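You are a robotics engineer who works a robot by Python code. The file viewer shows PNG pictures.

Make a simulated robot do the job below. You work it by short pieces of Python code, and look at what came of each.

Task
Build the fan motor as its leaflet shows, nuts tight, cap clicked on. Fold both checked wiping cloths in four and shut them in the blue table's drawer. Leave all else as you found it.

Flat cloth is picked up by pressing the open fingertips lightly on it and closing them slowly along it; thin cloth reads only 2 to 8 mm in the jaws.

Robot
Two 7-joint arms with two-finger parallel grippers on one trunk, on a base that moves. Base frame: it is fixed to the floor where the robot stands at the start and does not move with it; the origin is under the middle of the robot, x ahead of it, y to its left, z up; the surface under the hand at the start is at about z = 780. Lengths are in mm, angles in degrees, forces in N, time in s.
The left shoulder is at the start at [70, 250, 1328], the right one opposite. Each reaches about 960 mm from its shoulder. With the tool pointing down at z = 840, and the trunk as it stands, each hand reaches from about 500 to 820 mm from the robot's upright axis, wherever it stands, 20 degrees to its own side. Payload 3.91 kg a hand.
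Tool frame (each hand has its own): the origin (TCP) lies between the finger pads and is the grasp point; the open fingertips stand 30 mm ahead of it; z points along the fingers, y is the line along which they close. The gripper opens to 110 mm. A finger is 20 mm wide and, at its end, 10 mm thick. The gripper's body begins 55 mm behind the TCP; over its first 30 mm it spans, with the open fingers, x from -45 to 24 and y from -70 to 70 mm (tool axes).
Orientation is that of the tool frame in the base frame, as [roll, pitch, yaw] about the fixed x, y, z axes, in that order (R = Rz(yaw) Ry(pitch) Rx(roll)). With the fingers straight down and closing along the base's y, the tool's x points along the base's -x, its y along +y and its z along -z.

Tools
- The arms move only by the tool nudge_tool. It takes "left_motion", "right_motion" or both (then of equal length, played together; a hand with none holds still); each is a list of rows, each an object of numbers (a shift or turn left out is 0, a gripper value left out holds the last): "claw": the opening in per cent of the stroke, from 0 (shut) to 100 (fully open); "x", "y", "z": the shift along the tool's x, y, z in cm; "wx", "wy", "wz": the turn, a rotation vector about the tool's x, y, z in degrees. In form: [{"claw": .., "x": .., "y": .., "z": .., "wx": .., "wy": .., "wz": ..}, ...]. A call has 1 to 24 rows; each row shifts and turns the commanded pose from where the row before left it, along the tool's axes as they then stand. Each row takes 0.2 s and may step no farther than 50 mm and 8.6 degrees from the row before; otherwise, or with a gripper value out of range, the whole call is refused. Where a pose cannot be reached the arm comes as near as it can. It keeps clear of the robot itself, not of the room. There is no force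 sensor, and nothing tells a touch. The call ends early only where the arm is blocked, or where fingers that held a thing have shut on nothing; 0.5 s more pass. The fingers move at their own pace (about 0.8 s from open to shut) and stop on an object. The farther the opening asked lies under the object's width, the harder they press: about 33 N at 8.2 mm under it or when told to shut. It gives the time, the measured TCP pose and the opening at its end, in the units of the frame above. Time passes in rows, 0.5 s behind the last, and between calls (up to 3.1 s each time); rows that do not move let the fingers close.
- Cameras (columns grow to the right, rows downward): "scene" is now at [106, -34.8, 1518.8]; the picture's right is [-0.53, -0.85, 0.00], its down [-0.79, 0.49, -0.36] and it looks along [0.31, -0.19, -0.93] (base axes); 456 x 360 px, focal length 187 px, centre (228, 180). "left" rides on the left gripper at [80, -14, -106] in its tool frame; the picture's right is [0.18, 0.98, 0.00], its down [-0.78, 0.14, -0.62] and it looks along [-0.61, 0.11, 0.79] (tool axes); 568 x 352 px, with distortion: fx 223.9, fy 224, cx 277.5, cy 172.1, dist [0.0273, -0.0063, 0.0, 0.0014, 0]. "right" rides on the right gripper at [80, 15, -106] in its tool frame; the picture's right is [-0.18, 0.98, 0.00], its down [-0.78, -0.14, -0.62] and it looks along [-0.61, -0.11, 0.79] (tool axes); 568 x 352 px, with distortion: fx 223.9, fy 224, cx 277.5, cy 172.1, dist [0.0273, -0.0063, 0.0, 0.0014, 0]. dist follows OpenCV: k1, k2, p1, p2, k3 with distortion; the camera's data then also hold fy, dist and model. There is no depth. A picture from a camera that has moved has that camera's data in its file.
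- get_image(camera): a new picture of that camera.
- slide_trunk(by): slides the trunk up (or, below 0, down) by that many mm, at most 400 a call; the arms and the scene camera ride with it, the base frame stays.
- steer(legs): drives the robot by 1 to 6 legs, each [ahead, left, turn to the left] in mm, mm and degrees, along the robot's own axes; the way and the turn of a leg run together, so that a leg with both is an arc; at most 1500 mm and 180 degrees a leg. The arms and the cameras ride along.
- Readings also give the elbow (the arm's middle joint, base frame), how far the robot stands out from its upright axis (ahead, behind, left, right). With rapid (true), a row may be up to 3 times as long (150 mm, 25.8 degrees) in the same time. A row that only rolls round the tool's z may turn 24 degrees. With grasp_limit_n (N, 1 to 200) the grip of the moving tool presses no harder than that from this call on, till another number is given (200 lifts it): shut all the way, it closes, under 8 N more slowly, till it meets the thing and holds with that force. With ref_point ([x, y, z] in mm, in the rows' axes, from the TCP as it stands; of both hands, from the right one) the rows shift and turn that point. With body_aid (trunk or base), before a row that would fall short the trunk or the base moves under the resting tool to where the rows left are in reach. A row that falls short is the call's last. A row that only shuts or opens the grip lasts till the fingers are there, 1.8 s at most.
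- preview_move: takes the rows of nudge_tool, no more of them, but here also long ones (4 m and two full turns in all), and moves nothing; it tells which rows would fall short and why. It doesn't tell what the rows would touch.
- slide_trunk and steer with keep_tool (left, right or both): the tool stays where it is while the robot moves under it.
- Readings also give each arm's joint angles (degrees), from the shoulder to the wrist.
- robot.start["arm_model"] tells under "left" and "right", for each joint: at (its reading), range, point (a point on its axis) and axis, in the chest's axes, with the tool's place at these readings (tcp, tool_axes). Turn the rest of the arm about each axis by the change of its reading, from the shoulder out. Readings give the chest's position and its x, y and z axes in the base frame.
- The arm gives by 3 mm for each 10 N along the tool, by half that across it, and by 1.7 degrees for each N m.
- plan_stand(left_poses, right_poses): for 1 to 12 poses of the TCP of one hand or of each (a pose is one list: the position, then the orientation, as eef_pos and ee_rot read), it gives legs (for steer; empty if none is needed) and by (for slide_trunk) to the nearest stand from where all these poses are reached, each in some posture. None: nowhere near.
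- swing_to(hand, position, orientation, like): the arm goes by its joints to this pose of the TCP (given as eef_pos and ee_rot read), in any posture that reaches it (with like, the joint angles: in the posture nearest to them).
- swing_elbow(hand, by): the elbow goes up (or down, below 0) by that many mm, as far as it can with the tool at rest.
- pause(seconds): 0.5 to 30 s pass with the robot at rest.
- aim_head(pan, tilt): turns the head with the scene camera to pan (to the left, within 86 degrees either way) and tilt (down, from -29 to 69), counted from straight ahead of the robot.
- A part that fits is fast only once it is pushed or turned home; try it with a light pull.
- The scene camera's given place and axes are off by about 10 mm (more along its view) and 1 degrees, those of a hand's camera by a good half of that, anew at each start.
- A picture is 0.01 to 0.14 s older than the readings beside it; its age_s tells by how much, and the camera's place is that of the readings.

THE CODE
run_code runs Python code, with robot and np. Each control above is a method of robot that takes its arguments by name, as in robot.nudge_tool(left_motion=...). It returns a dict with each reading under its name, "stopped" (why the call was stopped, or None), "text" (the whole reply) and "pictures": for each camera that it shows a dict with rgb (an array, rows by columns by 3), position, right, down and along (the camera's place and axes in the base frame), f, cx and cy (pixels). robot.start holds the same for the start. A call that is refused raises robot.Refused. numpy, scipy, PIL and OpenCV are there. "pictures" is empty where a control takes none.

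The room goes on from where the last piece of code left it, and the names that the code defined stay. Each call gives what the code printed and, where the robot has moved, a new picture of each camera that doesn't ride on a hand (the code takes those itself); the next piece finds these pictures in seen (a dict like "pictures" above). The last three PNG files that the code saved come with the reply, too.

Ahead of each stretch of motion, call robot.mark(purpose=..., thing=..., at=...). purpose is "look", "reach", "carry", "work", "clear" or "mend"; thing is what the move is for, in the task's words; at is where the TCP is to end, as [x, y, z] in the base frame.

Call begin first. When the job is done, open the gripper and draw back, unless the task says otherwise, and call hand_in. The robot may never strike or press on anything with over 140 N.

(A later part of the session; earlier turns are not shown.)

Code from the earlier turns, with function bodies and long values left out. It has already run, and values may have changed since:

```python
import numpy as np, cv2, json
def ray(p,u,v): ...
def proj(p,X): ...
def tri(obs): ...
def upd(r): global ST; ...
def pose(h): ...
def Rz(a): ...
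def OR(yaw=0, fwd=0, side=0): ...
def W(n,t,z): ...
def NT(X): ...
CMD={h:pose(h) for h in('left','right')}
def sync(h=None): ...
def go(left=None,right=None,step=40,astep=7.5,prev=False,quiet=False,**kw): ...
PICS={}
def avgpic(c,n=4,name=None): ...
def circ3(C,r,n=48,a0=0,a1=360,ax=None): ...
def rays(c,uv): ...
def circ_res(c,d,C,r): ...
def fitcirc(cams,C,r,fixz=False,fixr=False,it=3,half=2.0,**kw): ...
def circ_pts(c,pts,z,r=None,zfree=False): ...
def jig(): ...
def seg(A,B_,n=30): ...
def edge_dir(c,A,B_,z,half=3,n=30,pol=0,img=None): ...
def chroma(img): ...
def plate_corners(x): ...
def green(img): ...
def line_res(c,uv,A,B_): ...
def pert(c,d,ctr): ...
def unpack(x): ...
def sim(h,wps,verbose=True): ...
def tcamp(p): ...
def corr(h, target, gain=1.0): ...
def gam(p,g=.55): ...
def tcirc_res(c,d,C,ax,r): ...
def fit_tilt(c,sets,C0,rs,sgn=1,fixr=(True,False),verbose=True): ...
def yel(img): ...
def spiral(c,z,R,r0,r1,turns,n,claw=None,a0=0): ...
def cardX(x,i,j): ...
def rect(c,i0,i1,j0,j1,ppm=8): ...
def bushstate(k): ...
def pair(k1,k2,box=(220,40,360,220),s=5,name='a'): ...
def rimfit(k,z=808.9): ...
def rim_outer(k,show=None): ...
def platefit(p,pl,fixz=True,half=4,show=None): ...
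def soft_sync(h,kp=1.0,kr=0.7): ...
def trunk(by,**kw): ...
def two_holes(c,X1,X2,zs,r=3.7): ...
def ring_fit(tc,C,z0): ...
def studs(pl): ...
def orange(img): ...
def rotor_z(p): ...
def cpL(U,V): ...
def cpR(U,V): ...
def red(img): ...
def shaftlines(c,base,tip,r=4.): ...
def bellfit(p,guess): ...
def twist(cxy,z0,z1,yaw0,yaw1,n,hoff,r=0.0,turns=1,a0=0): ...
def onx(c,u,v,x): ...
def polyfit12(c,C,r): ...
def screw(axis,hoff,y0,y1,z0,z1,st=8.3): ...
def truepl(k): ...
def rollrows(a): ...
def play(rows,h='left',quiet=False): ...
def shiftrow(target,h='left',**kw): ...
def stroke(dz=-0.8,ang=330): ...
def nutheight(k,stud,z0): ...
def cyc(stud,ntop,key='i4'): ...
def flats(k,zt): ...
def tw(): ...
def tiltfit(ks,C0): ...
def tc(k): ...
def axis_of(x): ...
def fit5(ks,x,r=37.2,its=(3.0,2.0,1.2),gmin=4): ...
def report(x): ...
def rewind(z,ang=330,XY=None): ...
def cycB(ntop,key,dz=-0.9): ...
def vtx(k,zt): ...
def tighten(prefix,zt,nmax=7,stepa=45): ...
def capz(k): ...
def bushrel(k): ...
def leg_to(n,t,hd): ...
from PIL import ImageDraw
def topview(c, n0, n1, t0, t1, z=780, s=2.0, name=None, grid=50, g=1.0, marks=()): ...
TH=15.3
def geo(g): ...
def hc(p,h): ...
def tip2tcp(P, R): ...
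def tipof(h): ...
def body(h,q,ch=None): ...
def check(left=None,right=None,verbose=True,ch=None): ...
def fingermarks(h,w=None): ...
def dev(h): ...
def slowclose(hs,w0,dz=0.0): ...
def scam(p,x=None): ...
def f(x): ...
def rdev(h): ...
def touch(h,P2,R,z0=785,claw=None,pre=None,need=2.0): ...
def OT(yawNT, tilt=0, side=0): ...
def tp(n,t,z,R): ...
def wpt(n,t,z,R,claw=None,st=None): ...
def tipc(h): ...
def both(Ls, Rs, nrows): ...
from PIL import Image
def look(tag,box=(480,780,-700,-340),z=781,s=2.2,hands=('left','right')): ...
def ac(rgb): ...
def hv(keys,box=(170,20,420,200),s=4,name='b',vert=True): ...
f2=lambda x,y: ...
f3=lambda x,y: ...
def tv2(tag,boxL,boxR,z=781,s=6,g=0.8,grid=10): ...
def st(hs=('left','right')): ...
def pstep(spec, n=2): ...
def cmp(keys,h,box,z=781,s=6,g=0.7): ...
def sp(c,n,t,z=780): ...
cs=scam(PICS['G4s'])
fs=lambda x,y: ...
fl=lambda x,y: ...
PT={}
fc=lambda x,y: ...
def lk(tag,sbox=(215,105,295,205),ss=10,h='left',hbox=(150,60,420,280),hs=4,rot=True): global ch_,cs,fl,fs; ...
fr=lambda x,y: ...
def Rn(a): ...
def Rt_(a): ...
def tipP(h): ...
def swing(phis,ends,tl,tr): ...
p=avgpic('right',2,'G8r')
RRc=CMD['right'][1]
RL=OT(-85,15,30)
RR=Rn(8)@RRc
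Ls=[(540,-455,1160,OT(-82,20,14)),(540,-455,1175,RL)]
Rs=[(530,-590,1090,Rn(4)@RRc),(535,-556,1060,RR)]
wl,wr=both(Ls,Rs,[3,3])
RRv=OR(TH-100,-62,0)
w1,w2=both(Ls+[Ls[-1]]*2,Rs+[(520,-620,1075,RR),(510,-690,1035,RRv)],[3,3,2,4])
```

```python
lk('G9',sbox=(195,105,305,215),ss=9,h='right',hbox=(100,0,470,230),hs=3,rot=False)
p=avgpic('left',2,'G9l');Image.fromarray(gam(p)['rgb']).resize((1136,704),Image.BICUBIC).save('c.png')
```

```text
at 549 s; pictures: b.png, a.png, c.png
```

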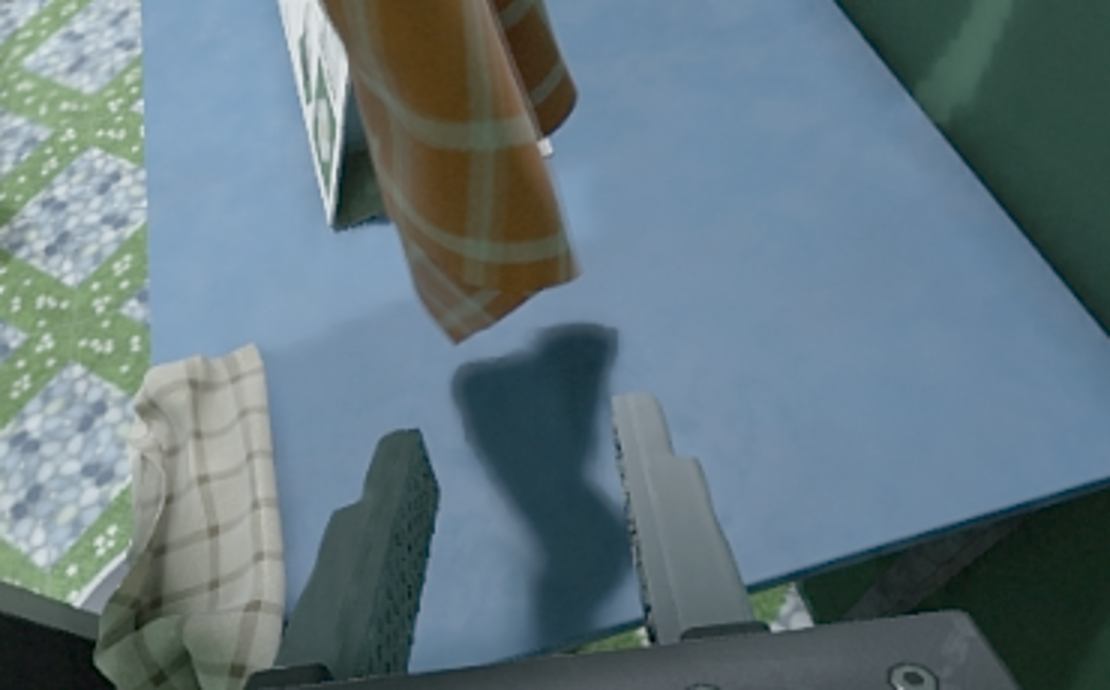

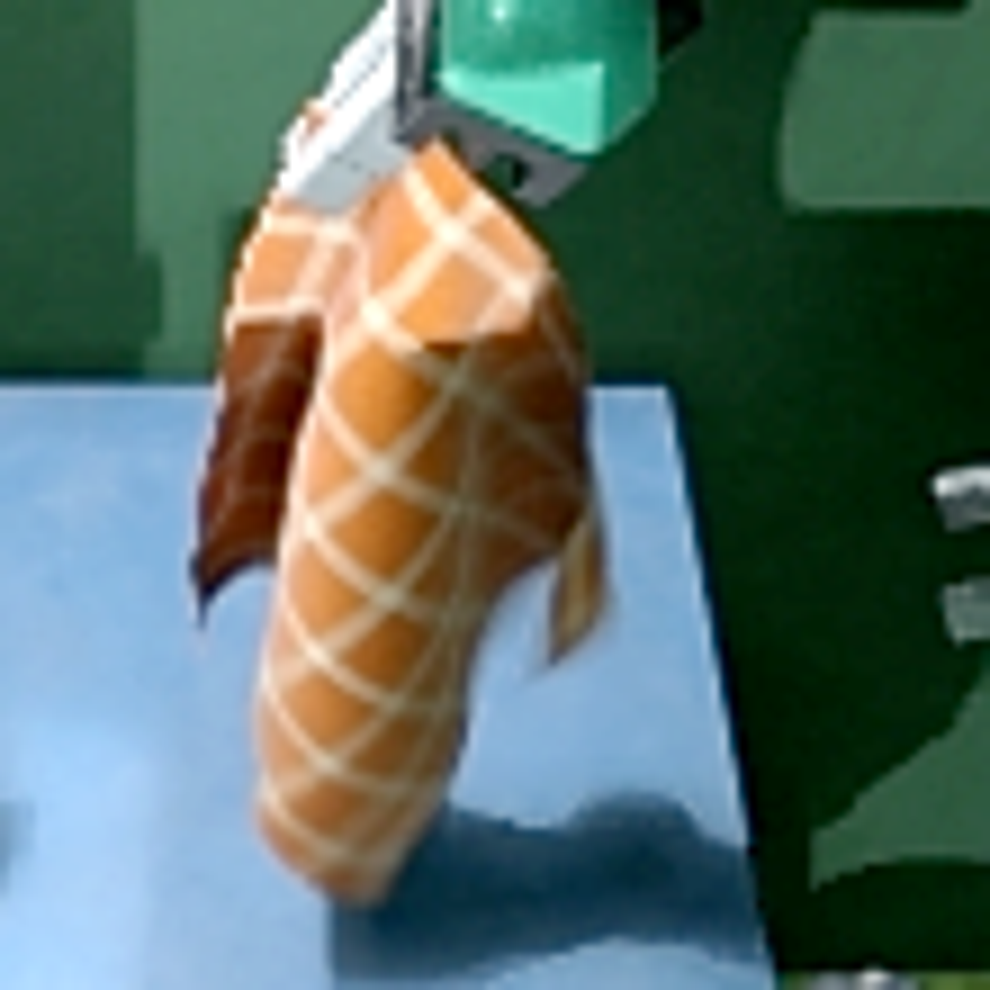

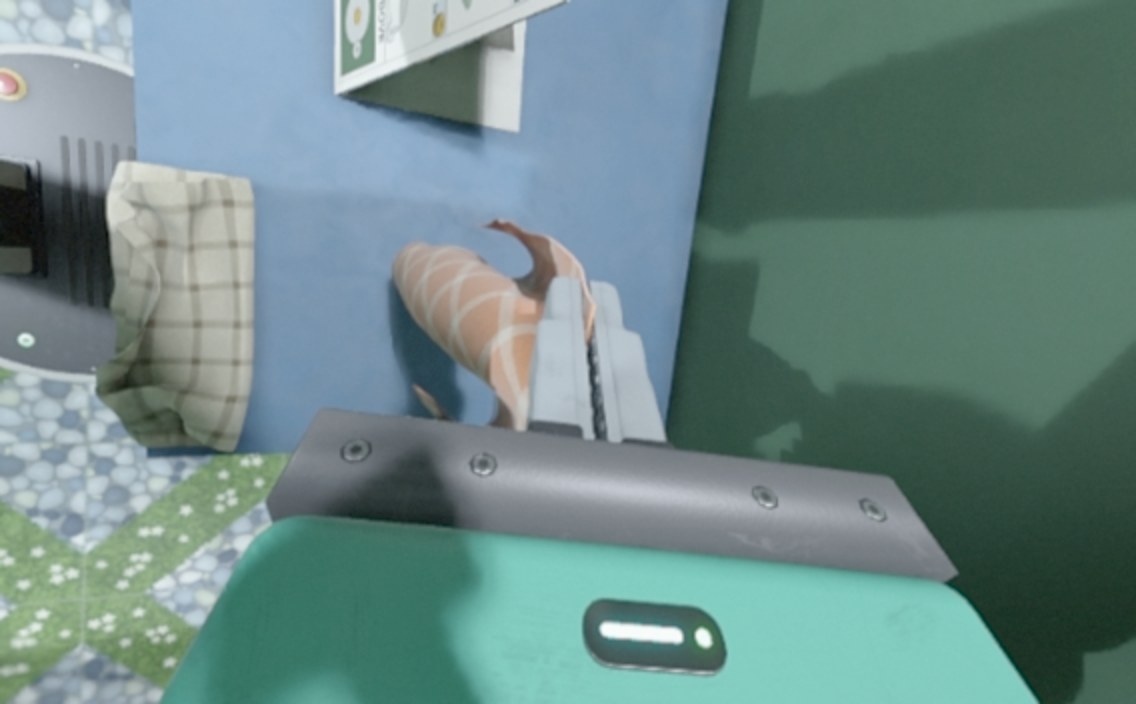

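```python
lk('G9',sbox=(238,140,274,190),ss=22,h='right',hbox=(190,0,310,130),hs=8,rot=False)
p=avgpic('left',3,'G9l');cl=hc(p,'left');Image.fromarray(gam(p)['rgb']).crop((190,160,280,220)).resize((900,600),Image.BICUBIC).save('c.png')
X,r=tri([(cs,195+547/9-.5,105+668/9-.5),(ch_,100+457/3-.5,343/3-.5),(cl,207,192)]);print(NT(X),r)
```

```text
[ 509.7 -557.9  937.7] [array([0.8, 5.7]), array([  2.5, -13.5]), array([4.9, 5.6])]
at 550 s; pictures: b.png, a.png, c.png
```

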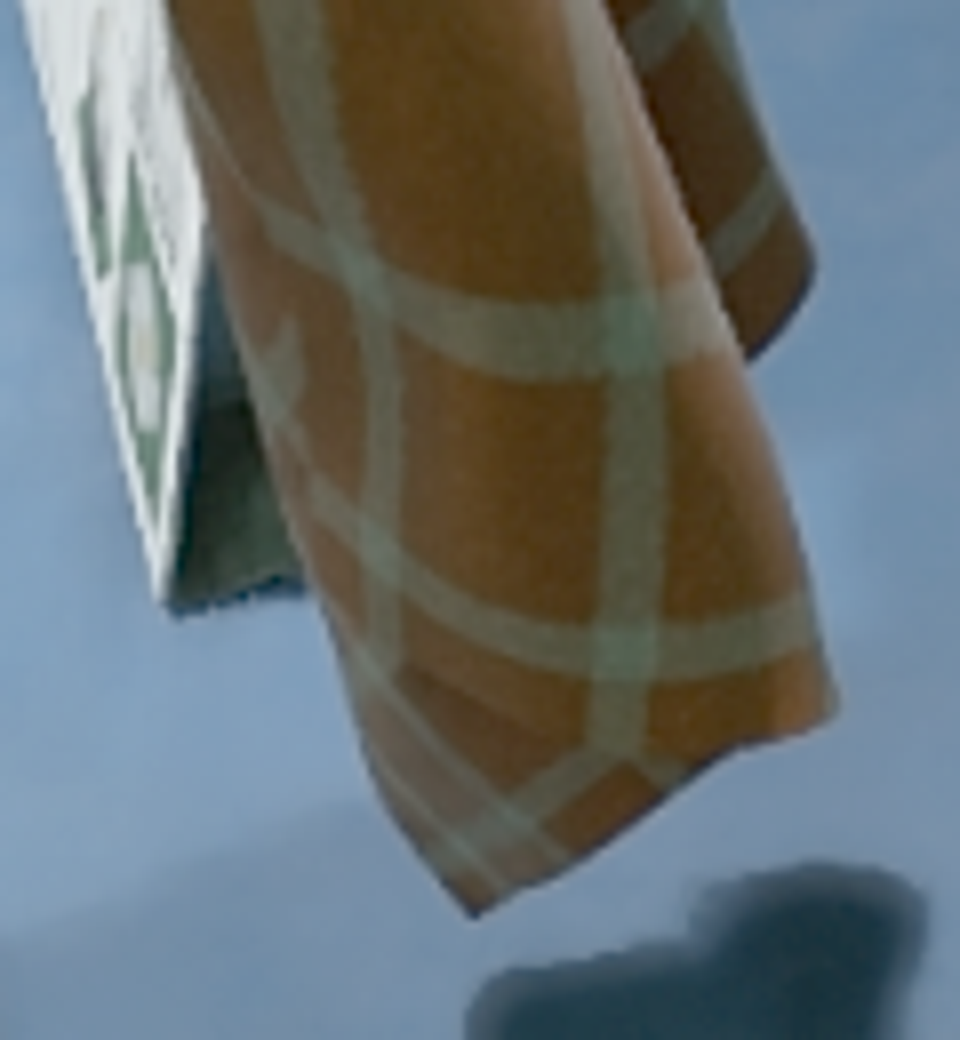

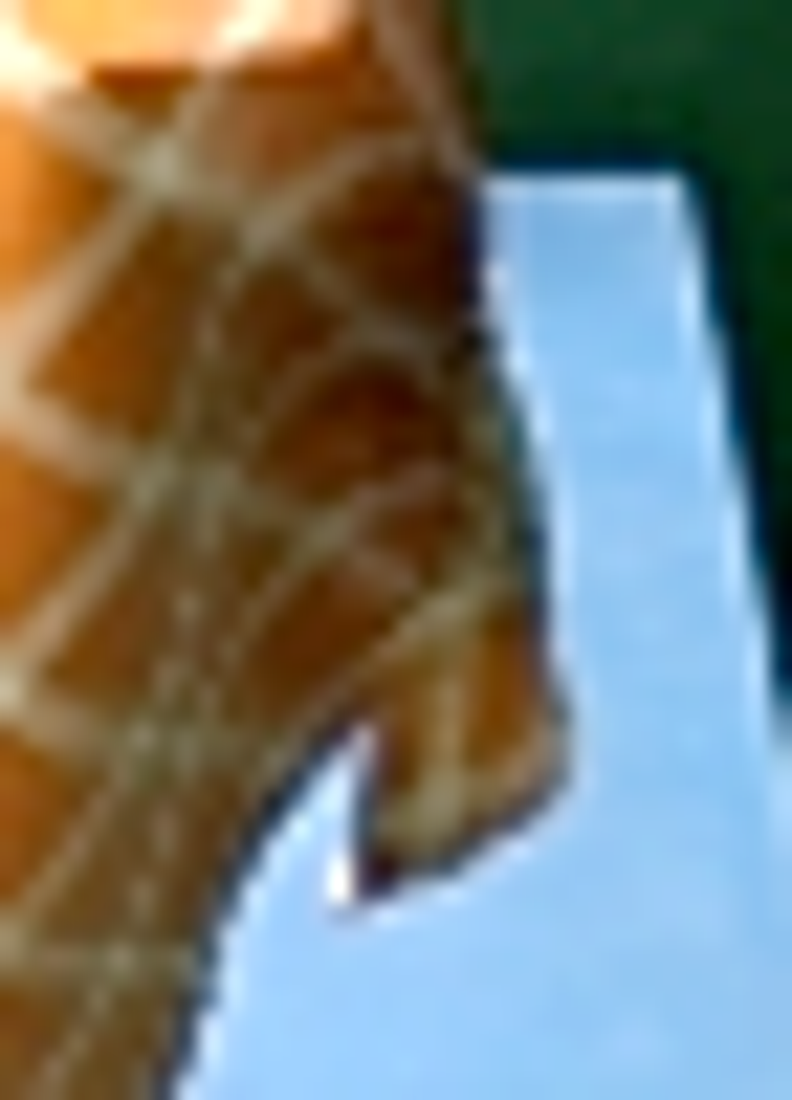

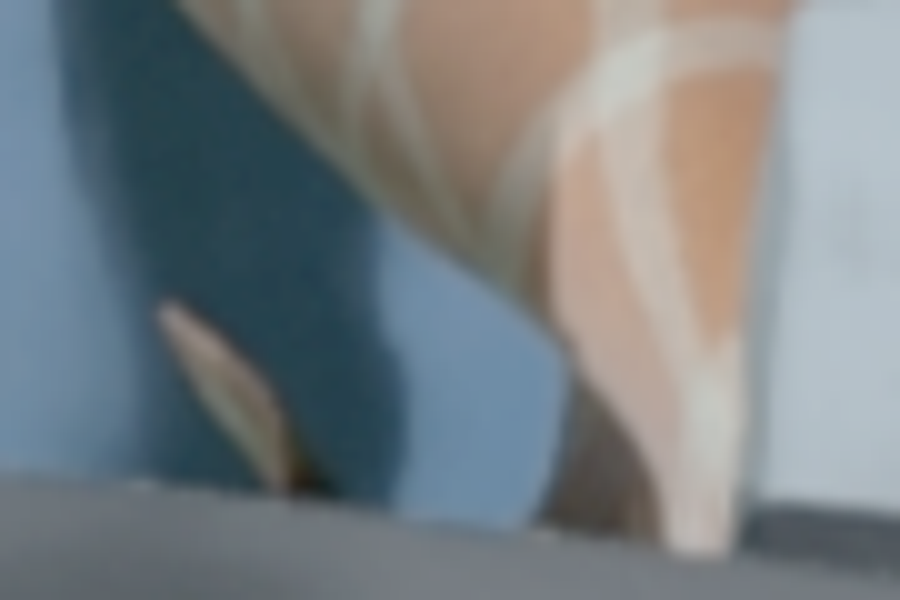

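```python
fL=lambda x,y:(190+x/10-.5,160+y/10-.5)
A_,r=tri([(cs,*fs(335,908)),(cl,*fL(160,303))]);print('A',NT(A_),r)
im=Image.fromarray(ac(gam(PICS['G9r'])['rgb'][0:130,190:310])).resize((960,1040),Image.BICUBIC);d=ImageDraw.Draw(im)
u,v=proj(ch_,A_)[0];x,y=(u-190+.5)*8,(v+.5)*8;d.ellipse([x-6,y-6,x+6,y+6],outline='red');print(x,y)
for b,col in [((335,908),'red'),((435,815),'blue'),((455,600),'green'),((570,770),'yellow'),((370,730),'magenta')]:
    r_=ray(cs,*fs(*b));q=proj(ch_,np.array([cs['position']+r_*s_ for s_ in np.linspace(620,760,15)]))
    for i,(u,v) in enumerate(q):
        x,y=(u-190+.5)*8,(v+.5)*8;d.ellipse([x-2,y-2,x+2,y+2],fill=col)
        if i%2==0:d.text((x+4,y),str(620+10*i),fill=col)
im.save('a.png')
```

```text
A [ 496.4 -537.5  977.1] [array([-0.9,  0.2]), array([0.2, 2.1])]
341.58525565442255 552.2101801542949
at 550 s; pictures: a.png
```

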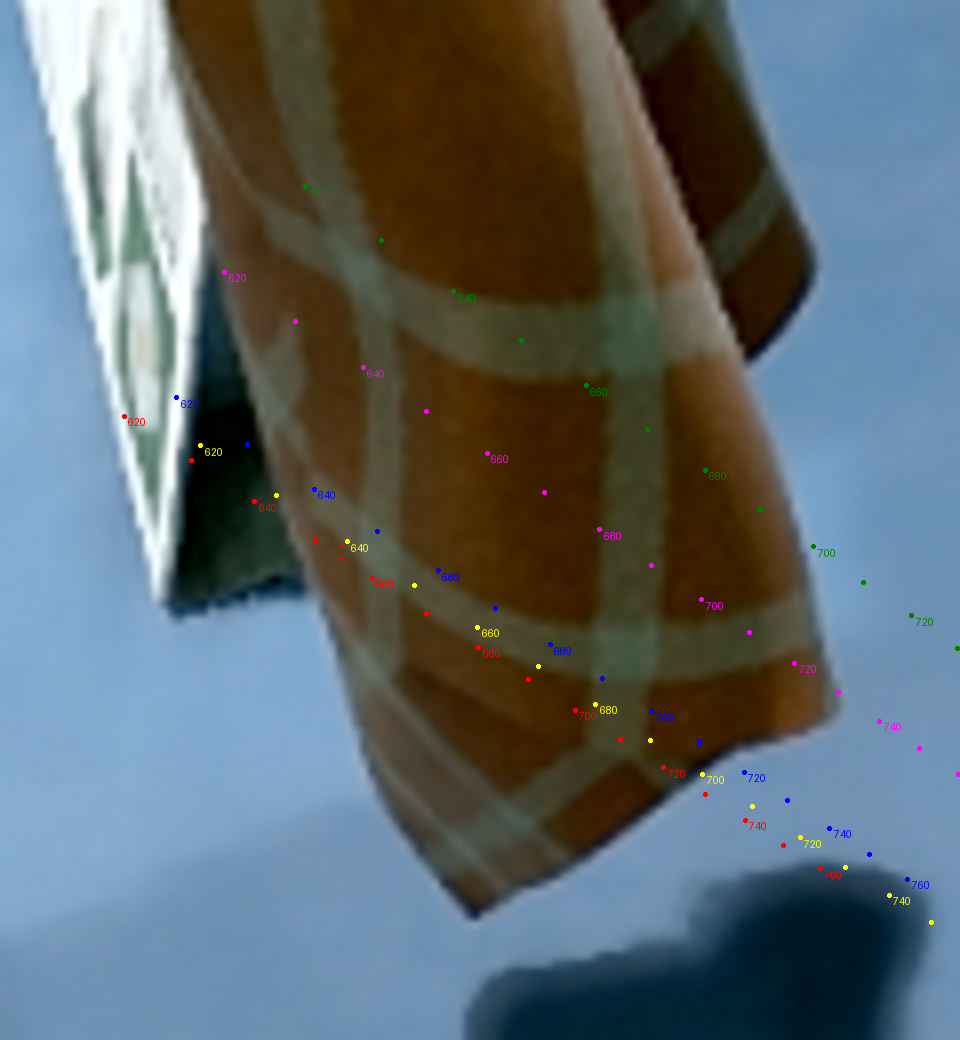

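```python
for nm,a,b in [('x0',(435,815),(378,558)),('s1',(570,775),(612,752)),('xs',(555,735),(622,650)),('xt',(455,600),(362,265)),('s0',(440,880),(385,665)),('t1',(385,690),(262,205))]:
    X,r=tri([(cs,*fs(*a)),(ch_,*fl(*b))]);PT[nm]=X;print(nm,NT(X),r)
print(NT(A_))
for hd,fw in((-35,75),(-45,75),(-40,62)):
  for Rg in (OR(TH+hd+180,-fw,0),OR(TH+hd,fw,0)):
    P=A_-Rg[:,2]*45
    mid=OR(TH-160,-66,0) if Rg[2,0]>0 else OR(TH+60,65,0)
    w=[wpt(450,-620,1010,mid),(P-Rg@[0,0,30.6],Rg,None),(P+Rg[:,2]*(67-30.6),Rg,None)];print(hd,fw,Rg[2,0]>0,end=' ');check(None,w)
```

```text
x0 [ 503.8 -556.2  990.6] [array([0.2, 0.4]), array([ 0.6, -1.3])]
s1 [ 527.3 -583.   970.7] [array([0.2, 0.4]), array([ 0.8, -1.4])]
xs [ 530.6 -578.2  980.8] [array([-0.1, -0.2]), array([-0.4,  0.7])]
xt [ 514.7 -555.5 1028.8] [array([0.2, 0.5]), array([ 0.8, -1.8])]
s0 [ 500.3 -559.   976.6] [array([0.4, 0.7]), array([ 1.1, -2.2])]
t1 [ 502.3 -542.6 1028.1] [array([-0.2, -0.6]), array([-0.9,  2.2])]
[ 496.4 -537.5  977.1]
-35 75 True {'left': {'q': [131, -7, -125, 89, 114, -84, -13], 'err': np.float64(0.0), 'card': 211, 'over_table': 433}, 'right': {'q': [-19, -23, -10, 126, -22, -30, 172], 'err': np.float64(132.3), 'card': 224, 'over_table': 48}} arms 115
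-35 75 False {'left': {'q': [131, -7, -125, 89, 114, -84, -13], 'err': np.float64(0.0), 'card': 211, 'over_table': 433}, 'right': {'q': [-9, -21, -28, 111, -84, -63, 56], 'err': np.float64(0.1), 'card': 151, 'over_table': 46}} arms 140
-45 75 True {'left': {'q': [131, -7, -125, 89, 114, -84, -13], 'err': np.float64(0.0), 'card': 211, 'over_table': 433}, 'right': {'q': [-18, -23, -9, 126, -23, -30, 172], 'err': np.float64(168.3), 'card': 226, 'over_table': 48}} arms 113
-45 75 False {'left': {'q': [131, -7, -125, 89, 114, -84, -13], 'err': np.float64(0.0), 'card': 211, 'over_table': 433}, 'right': {'q': [-3, -20, -30, 106, -88, -77, 62], 'err': np.float64(0.1), 'card': 127, 'over_table': 44}} arms 135
-40 62 True {'left': {'q': [131, -7, -125, 89, 114, -84, -13], 'err': np.float64(0.0), 'card': 211, 'over_table': 433}, 'right': {'q': [-12, -23, -12, 129, -29, -56, 172], 'err': np.float64(152.6), 'card': 234, 'over_table': 47}} arms 58
-40 62 False {'left': {'q': [131, -7, -125, 89, 114, -84, -13], 'err': np.float64(0.0), 'card': 211, 'over_table': 433}, 'right': {'q': [-1, -20, -30, 112, -71, -82, 50], 'err': np.float64(0.1), 'card': 150, 'over_table': 38}} arms 116
at 550 s; pictures: none, as the robot has not moved
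```

```python
RLc=CMD['left'][1];PLc=tipP('left')
for rot,hp in((50,(560,-455,1175)),(60,(550,-440,1175))):
    RL=Rz(rot)@RLc;A2=W(*hp)+Rz(rot)@(A_-PLc);hd=rot-36
    for fw in(78,):
        Rg=OR(TH+hd+180,-fw,0);P=A2-Rg[:,2]*60
        Ls=[(*((NT(PLc)+np.array(hp))/2),Rz(rot/2)@RLc),(*hp,RL)]
        Rs=[(520,-650,1015,OR(TH+180+48,-70,0)),(*NT(P),Rg,50)]
        wl,wr=both(Ls,Rs,[5,5]);print(NT(A2));check(wl,wr);go(left=wl,right=wr,astep=8.5,prev=True)
        w1,w2=both(Ls+[Ls[-1]],Rs+[(*NT(A2+Rg[:,2]*25),Rg)],[5,5,3]);check(w1,w2)
```

```text
[ 595.2 -541.5  977.1]
{'left': {'q': [122, -13, -132, 62, 135, -102, 14], 'err': np.float64(0.0), 'card': 208, 'over_table': 433}, 'right': {'q': [-10, -5, -12, 127, 2, -40, 171], 'err': np.float64(0.1), 'card': 238, 'over_table': 39}} arms 135
10 rows: every row is in reach
{'left': {'q': [122, -13, -132, 62, 135, -102, 14], 'err': np.float64(0.0), 'card': 208, 'over_table': 433}, 'right': {'q': [1, -7, -11, 113, 2, -37, 171], 'err': np.float64(0.1), 'card': 197, 'over_table': 39}} arms 108
[ 599.7 -519.1  977.1]
{'left': {'q': [122, -10, -133, 64, 140, -102, 22], 'err': np.float64(0.0), 'card': 197, 'over_table': 433}, 'right': {'q': [-5, 6, -15, 125, 15, -40, 172], 'err': np.float64(0.1), 'card': 242, 'over_table': 38}} arms 138
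10 rows: every row is in reach
{'left': {'q': [122, -10, -133, 64, 140, -102, 22], 'err': np.float64(0.0), 'card': 197, 'over_table': 433}, 'right': {'q': [5, 2, -16, 111, 14, -37, 170], 'err': np.float64(0.1), 'card': 190, 'over_table': 37}} arms 108
at 550 s; pictures: scene
```

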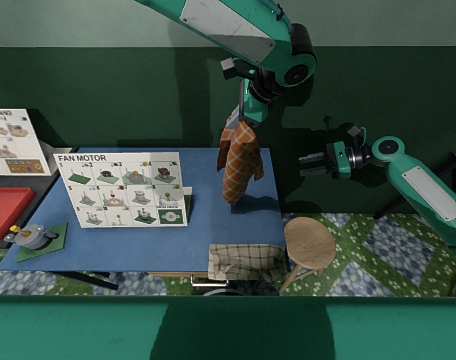

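```python
rot=58;hp=(545,-445,1180);RL=Rz(rot)@RLc;A2=W(*hp)+Rz(rot)@(A_-PLc);hd=rot-36;print(NT(A2))
Rg=OR(TH+hd,76,0);P=NT(A2-Rg[:,2]*70);P0=NT(tipP('right'));print(P0,P)
for sg in(1,-1):
    Ls=[];Rs=[]
    for s_ in(.25,.5,.75,1):
        Ls.append((*(NT(PLc)+(np.array(hp)-NT(PLc))*s_),Rz(rot*s_)@RLc))
        bow=np.array([-45,-45,0])*np.sin(np.pi*s_)
        Rs.append((*(P0+(P-P0)*s_**1.5+bow),OR(TH+80+(hd-80)*s_,62+14*s_,0)@Rz(sg*180*(1-s_)),50))
    wl,wr=both(Ls,Rs,[6]*4);print(sg,end=' ');check(wl,wr)
```

```text
[ 591.9 -525.8  982.1]
[ 518. -690. 1025.] [ 528.9 -551.2  999. ]
1 {'left': {'q': [123, -11, -133, 65, 140, -102, 21], 'err': np.float64(0.0), 'card': 204, 'over_table': 433}, 'right': {'q': [1, 24, -28, 129, -3, -44, 25], 'err': np.float64(0.0), 'card': 251, 'over_table': 68}} arms 171
-1 {'left': {'q': [123, -11, -133, 65, 140, -102, 21], 'err': np.float64(0.0), 'card': 204, 'over_table': 433}, 'right': {'q': [-11, -11, -17, 129, 164, 45, 172], 'err': np.float64(69.9), 'card': 220, 'over_table': 40}} arms 158
at 550 s; pictures: none, as the robot has not moved
```

```python
sg=1;Ls=[];Rs=[]
for s_ in(.25,.5,.75,1):
    k=min(1,s_*1.33)
    Ls.append((*(NT(PLc)+(np.array(hp)-NT(PLc))*k),Rz(rot*k)@RLc))
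    bow=np.array([-45,-45,0])*np.sin(np.pi*s_)
    Rs.append((*(P0+(P-P0)*s_**1.5+bow),OR(TH+80+(hd-80)*s_,62+14*s_,0)@Rz(sg*180*(1-s_)),50))
wl,wr=both(Ls,Rs,[6]*4)
go(left=wl,right=wr,astep=8.5);
```

```text
left pos [ 655.6 -297.1 1205.2] NT [ 554.  -459.6 1205.2] rpy [162.5, -28.8, 168.8] w 2.0 | meas-cmd [ 0.6  0.1 -0.4] [-0.1  0.2  0.1] q [120.3, -7.9, -126.2, 65.7, 133.9, -105.1, 24.5] elb [444.0, -150.8, 1467.0]
right pos [ 631.4 -409.6 1008.3] NT [ 500.9 -561.7 1008.3] rpy [-179.7, 76.0, -142.6] w 49.8 | meas-cmd [-0.6  0.5  1.9] [-0.1 -0.  -0.2] q [1.2, 25.4, -29.1, 129.6, -4.7, -44.3, 27.5] elb [292.9, -806.9, 913.9]
at 556 s; pictures: scene
```

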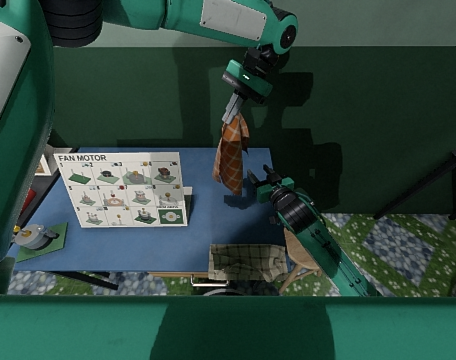

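```python
lk('H1',sbox=(205,115,285,205),ss=11,h='right',hbox=(170,100,420,330),hs=4,rot=True)
p=avgpic('left',3,'H1l');cl=hc(p,'left');Image.fromarray(gam(p)['rgb']).crop((140,60,380,240)).resize((960,720),Image.BICUBIC).save('c.png')
```

```text
at 557 s; pictures: b.png, a.png, c.png
```

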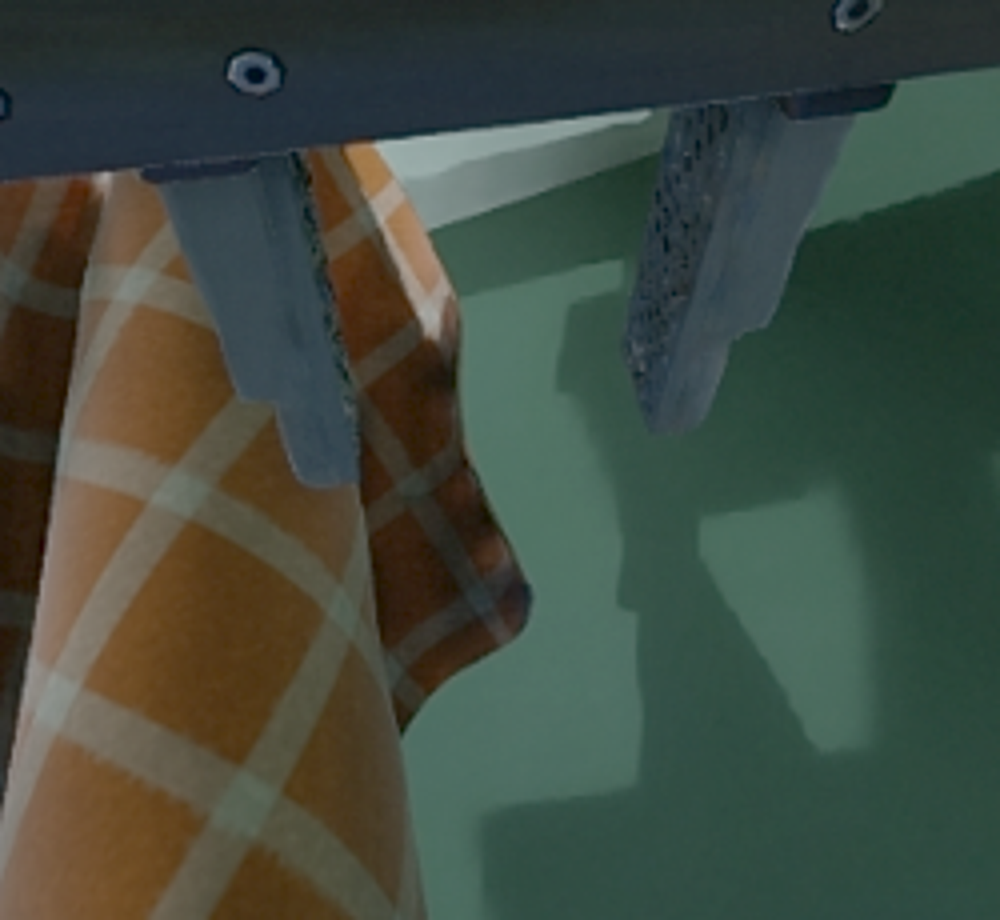

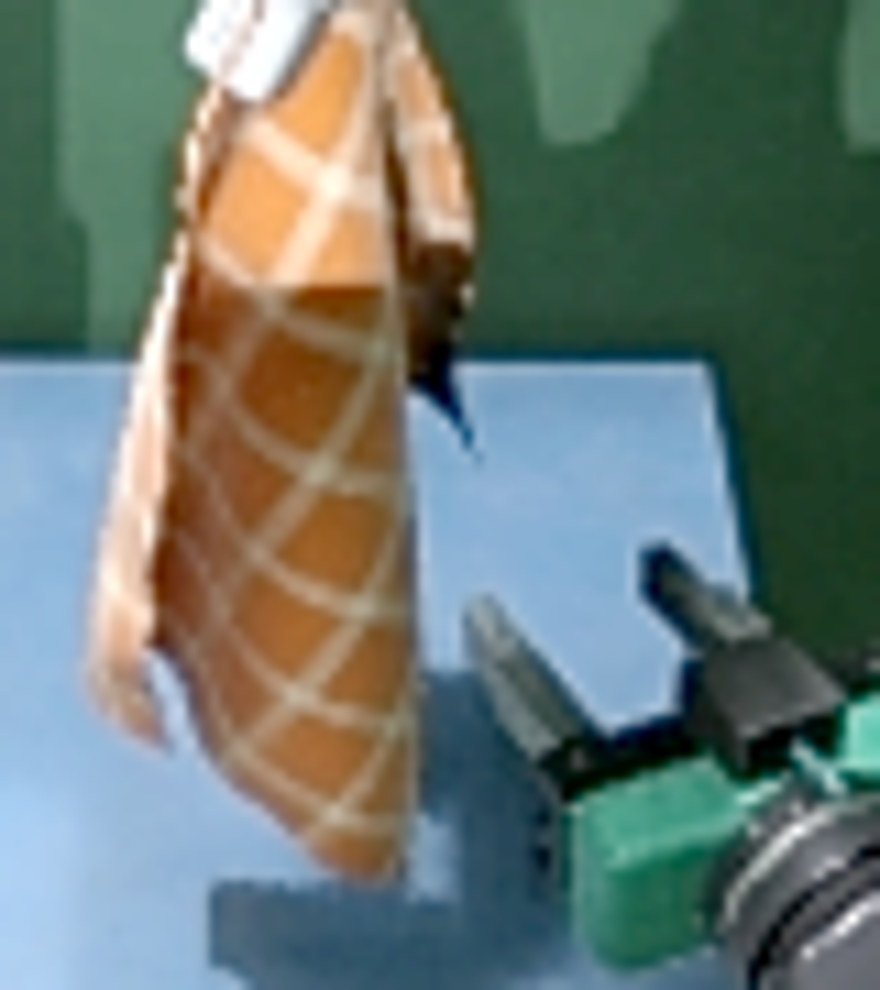

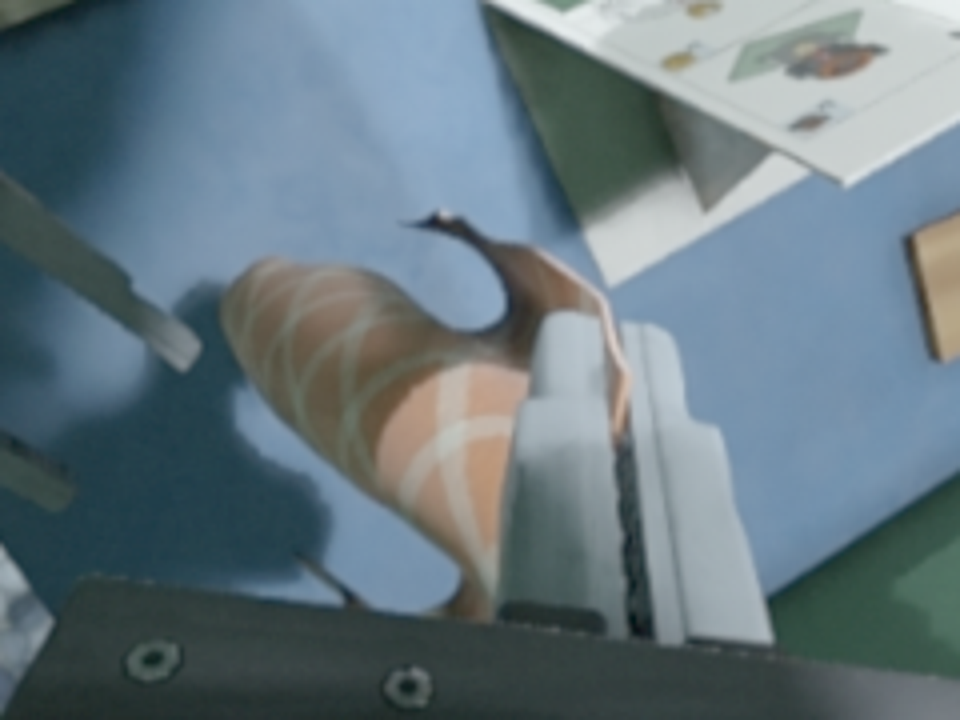

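```python
fL=lambda x,y:(140+x/4-.5,60+y/4-.5)
A_,r=tri([(cs,*fs(480,460)),(cl,*fL(296,554))]);print('A',NT(A_),r)
B_,r=tri([(cs,*fs(452,400)),(cl,*fL(355,603))]);print('along',NT(B_),r)
pR,RRm=pose('right');print((RRm.T@(A_-pR)).round(1),(RRm.T@(B_-pR)).round(1))
p=avgpic('right',6,'H1r');im=Image.fromarray((255*(p['rgb']/255.)**0.55).astype(np.uint8)).rotate(180).crop((240,140,330,290)).resize((720,1200),Image.BICUBIC);d=ImageDraw.Draw(im)
for X in(A_,B_):
    u,v=proj(ch_,X)[0];x,y=(567.5-u-240)*8,(351.5-v-140)*8;d.ellipse([x-6,y-6,x+6,y+6],outline='red')
im.save('a.png')
```

```text
A [ 602.6 -525.4  990.2] [array([-1.1, -0. ]), array([-2.5,  1.1])]
along [ 631.4 -516.6  990.8] [array([-1.2, -0.1]), array([-2.8,  1.3])]
[ -8.5  -4.  109.1] [-16.4  -6.6 138.1]
at 557 s; pictures: a.png
```

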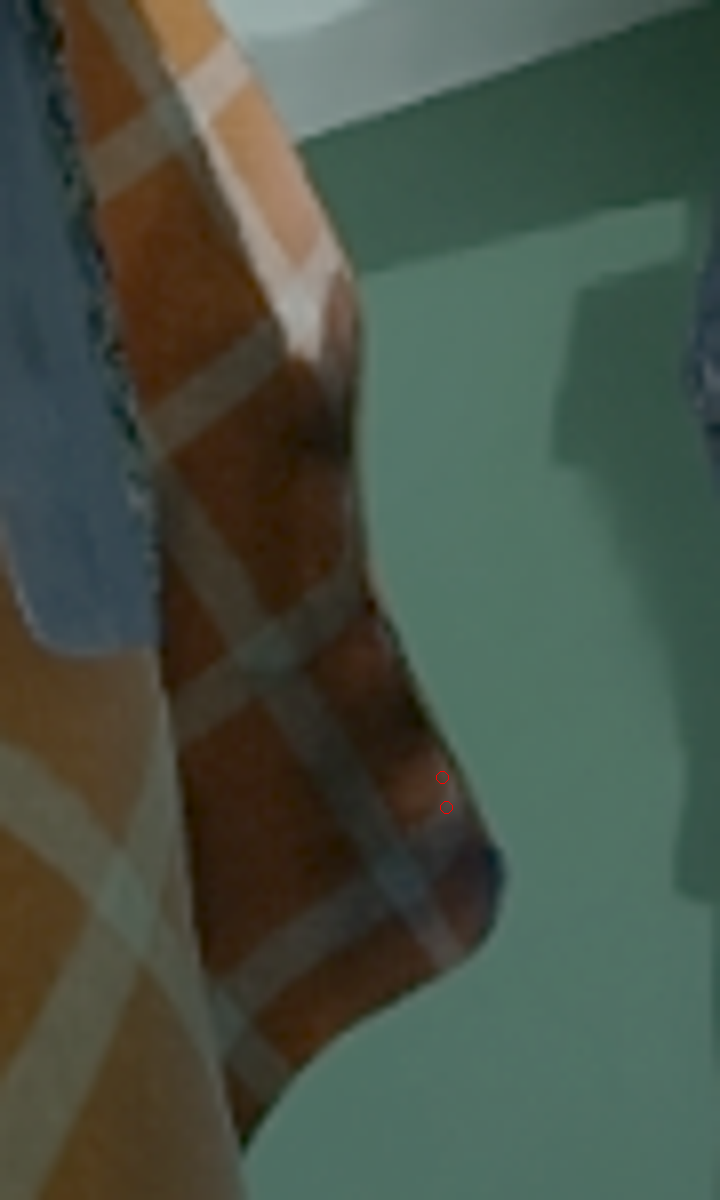

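```python
Rg=OR(TH+37,80,0)
w=[wpt(575,-545,1001,OR(TH+33,79,0),40,25.),wpt(623,-516,996,Rg,34,16.)]
check(None,w)
go(right=w,quiet=True);st(('right',))
```

```text
{'left': {'q': [120, -8, -126, 65, 134, -105, 24], 'err': np.float64(0.0), 'card': 204, 'over_table': 436}, 'right': {'q': [22, 33, -41, 110, 18, -24, 22], 'err': np.float64(0.0), 'card': 223, 'over_table': 91}} arms 139
r tip [ 621.  -517.4  988. ] dev [-0.6 -0.4  1.3] rdev [0.29 0.1  0.09] w 33.8
at 558 s; pictures: scene
```

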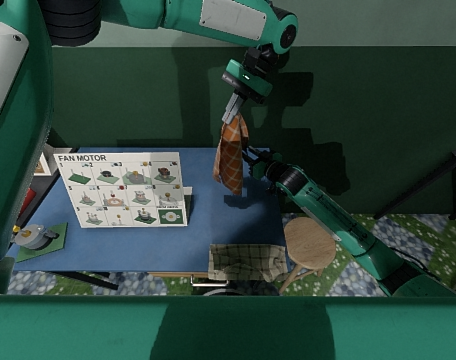

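```python
lk('H2',sbox=(225,135,275,185),ss=18,h='right',hbox=(220,110,360,270),hs=6,rot=True)
p=avgpic('left',3,'H2l');cl=hc(p,'left');Image.fromarray(gam(p)['rgb']).crop((160,150,280,230)).resize((960,640),Image.BICUBIC).save('c.png')
```

```text
at 559 s; pictures: b.png, a.png, c.png
```

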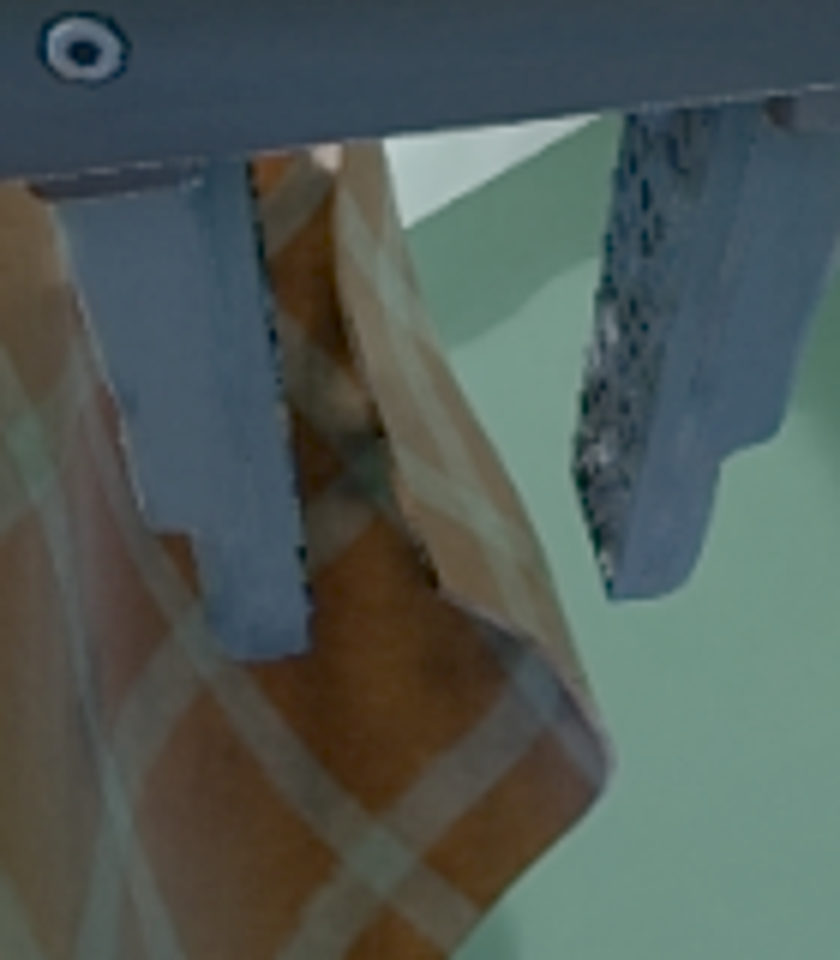

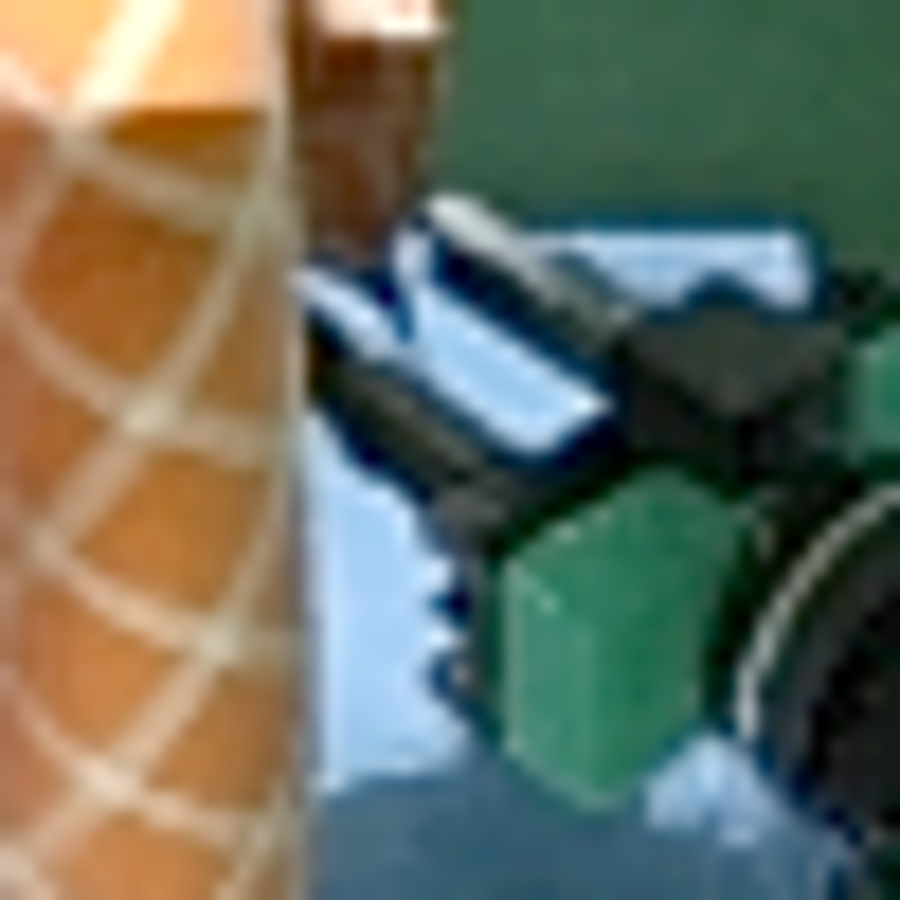

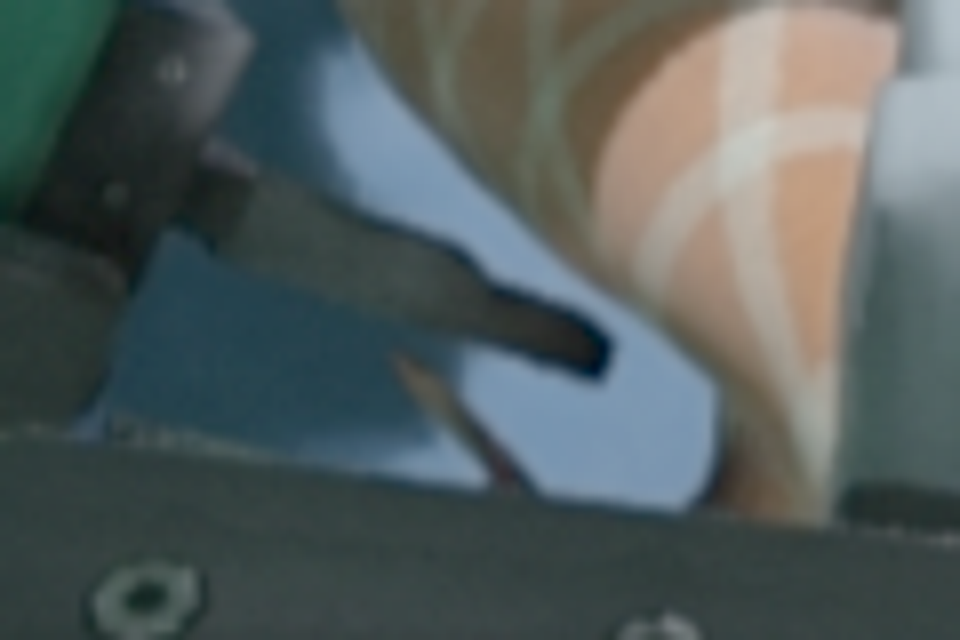

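```python
pR,RRm=pose('right');fL=lambda x,y:(160+x/8-.5,150+y/8-.5)
for o in([(ch_,*fl(440,592)),(cl,*fL(390,350))],[(ch_,*fl(440,592)),(cs,*fs(408,350))]):
    X,r=tri(o);print(NT(X),r,(RRm.T@(X-pR)).round(1))
# intersect with the plane y=0 of the tool
for nm,b in(('tip',(440,592)),('cross',(447,497)),('side line',(520,635)),('top line',(398,470))):
    d_=RRm.T@ray(ch_,*fl(*b));o_=RRm.T@(ch_['position']-pR);print(nm,[(o_+d_*(y_-o_[1])/d_[1]).round(1) for y_ in(3,0,-3)])
```

```text
[ 595.6 -527.4  982.2] [array([ 4.7, -1.9]), array([-1.1,  1.6])] [19.7  7.2  5.7]
[ 612.6 -523.8  990.3] [array([-3.7,  2.9]), array([-0.7,  0.4])] [ 8.9 -0.1 19.8]
tip [array([12.4,  3. , 16.8]), array([-2.3,  0. , 42.1]), array([-17. ,  -3. ,  67.4])]
cross [array([14.7,  3. , -3.9]), array([ 0.4,  0. , 17.1]), array([-13.9,  -3. ,  38.2])]
side line [array([ 40.3,   3. , -23.8]), array([31.4,  0. , -6.8]), array([22.4, -3. , 10.1])]
top line [array([-16.4,   3. ,  34.2]), array([-37.1,   0. ,  63.1]), array([-57.7,  -3. ,  92. ])]
at 559 s; pictures: none, as the robot has not moved
```

```python
upd(robot.nudge_tool(right_motion=[{'x':0.55,'z':0.1,'claw':24},{'claw':12},{'claw':0}]));st();sync('right')
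lk('H3',sbox=(205,115,285,205),ss=11,h='right',hbox=(220,110,360,270),hs=6,rot=True)
```

```text
l tip [ 552.5 -448.6 1175.5] dev [0.2 0.1 0. ] rdev [0.19 0.2  0.06] w 2.0 | r tip [ 621.6 -517.2  983. ] dev [-0.1 -0.1 -3.8] rdev [ 0.29 -0.1   0.09] w 2.0
at 561 s; pictures: scene, b.png, a.png
```

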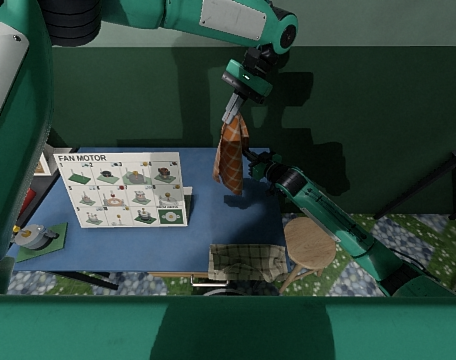

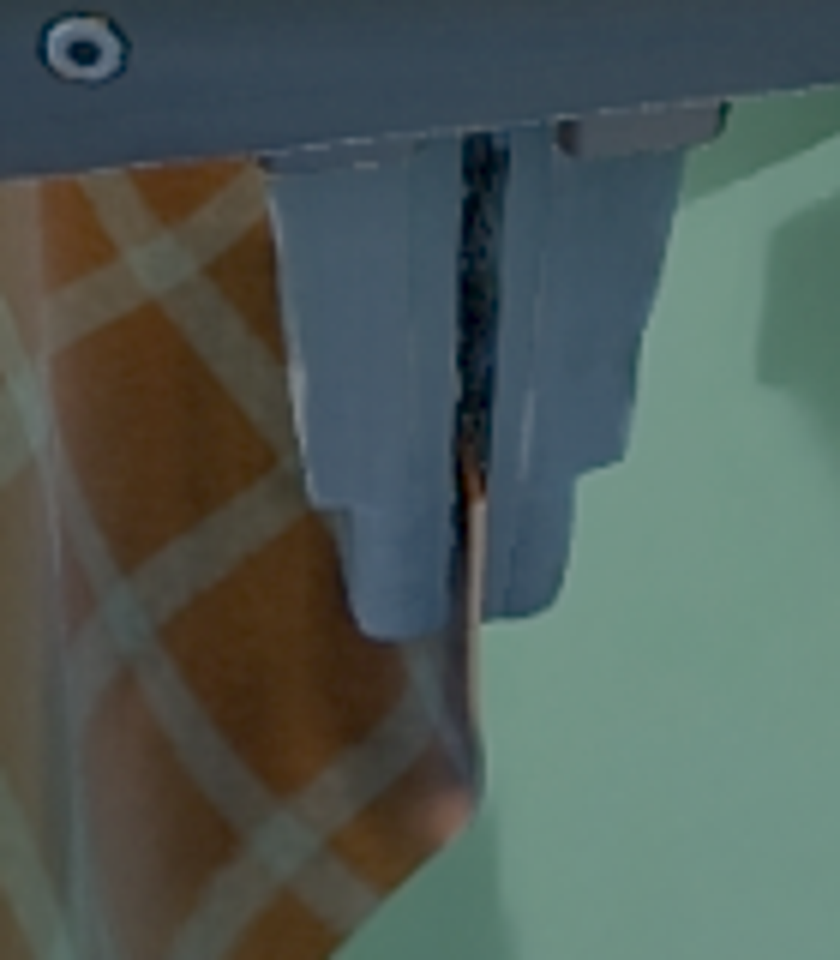

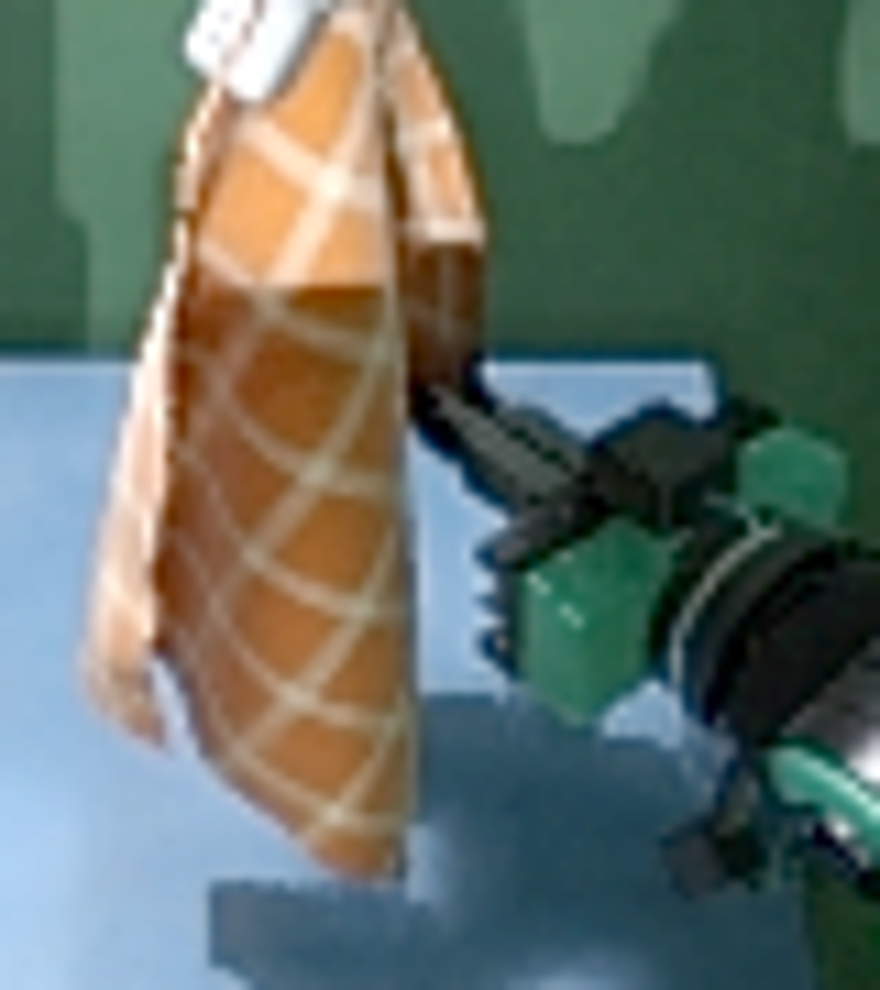

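```python
print(NT(tipP('left')),NT(tipP('right')))
Ls=[(530,-450,1160,Rz(30)@RLc),(510,-455,1125,OT(-86,18,12)),(490,-460,1090,OT(-90,18,0))]
Rs=[(590,-590,1010,OR(TH+55,66,0)),(540,-655,1050,OT(80,20,32)),(490,-678,1088,OT(90,18,0))]
for k in(1,2,3):
    wl,wr=both(Ls[:k],Rs[:k],[5,5,5][:k]);check(wl,wr);print(np.linalg.norm(np.array(Ls[k-1][:3])-Rs[k-1][:3]))
go(left=wl,right=wr,astep=8.5,prev=True);
```

```text
[ 545. -445. 1180.] [ 622.9 -516.2  992.2]
{'left': {'q': [123, -8, -123, 78, 122, -97, 9], 'err': np.float64(0.0), 'card': 200, 'over_table': 418}, 'right': {'q': [50, 59, -68, 111, 81, -20, -16], 'err': np.float64(0.1), 'card': 237, 'over_table': 132}} arms 129
213.7755832643195
{'left': {'q': [125, 5, -119, 104, 102, -71, 2], 'err': np.float64(0.0), 'card': 188, 'over_table': 394}, 'right': {'q': [66, 64, -70, 119, 83, -56, -23], 'err': np.float64(0.1), 'card': 237, 'over_table': 132}} arms 124
215.6965461012299
{'left': {'q': [122, 10, -119, 112, 93, -60, 7], 'err': np.float64(0.0), 'card': 185, 'over_table': 363}, 'right': {'q': [81, 57, -76, 128, 73, -92, -21], 'err': np.float64(0.1), 'card': 237, 'over_table': 132}} arms 108
218.00917411888886
15 rows: every row is in reach
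at 561 s; pictures: scene
```

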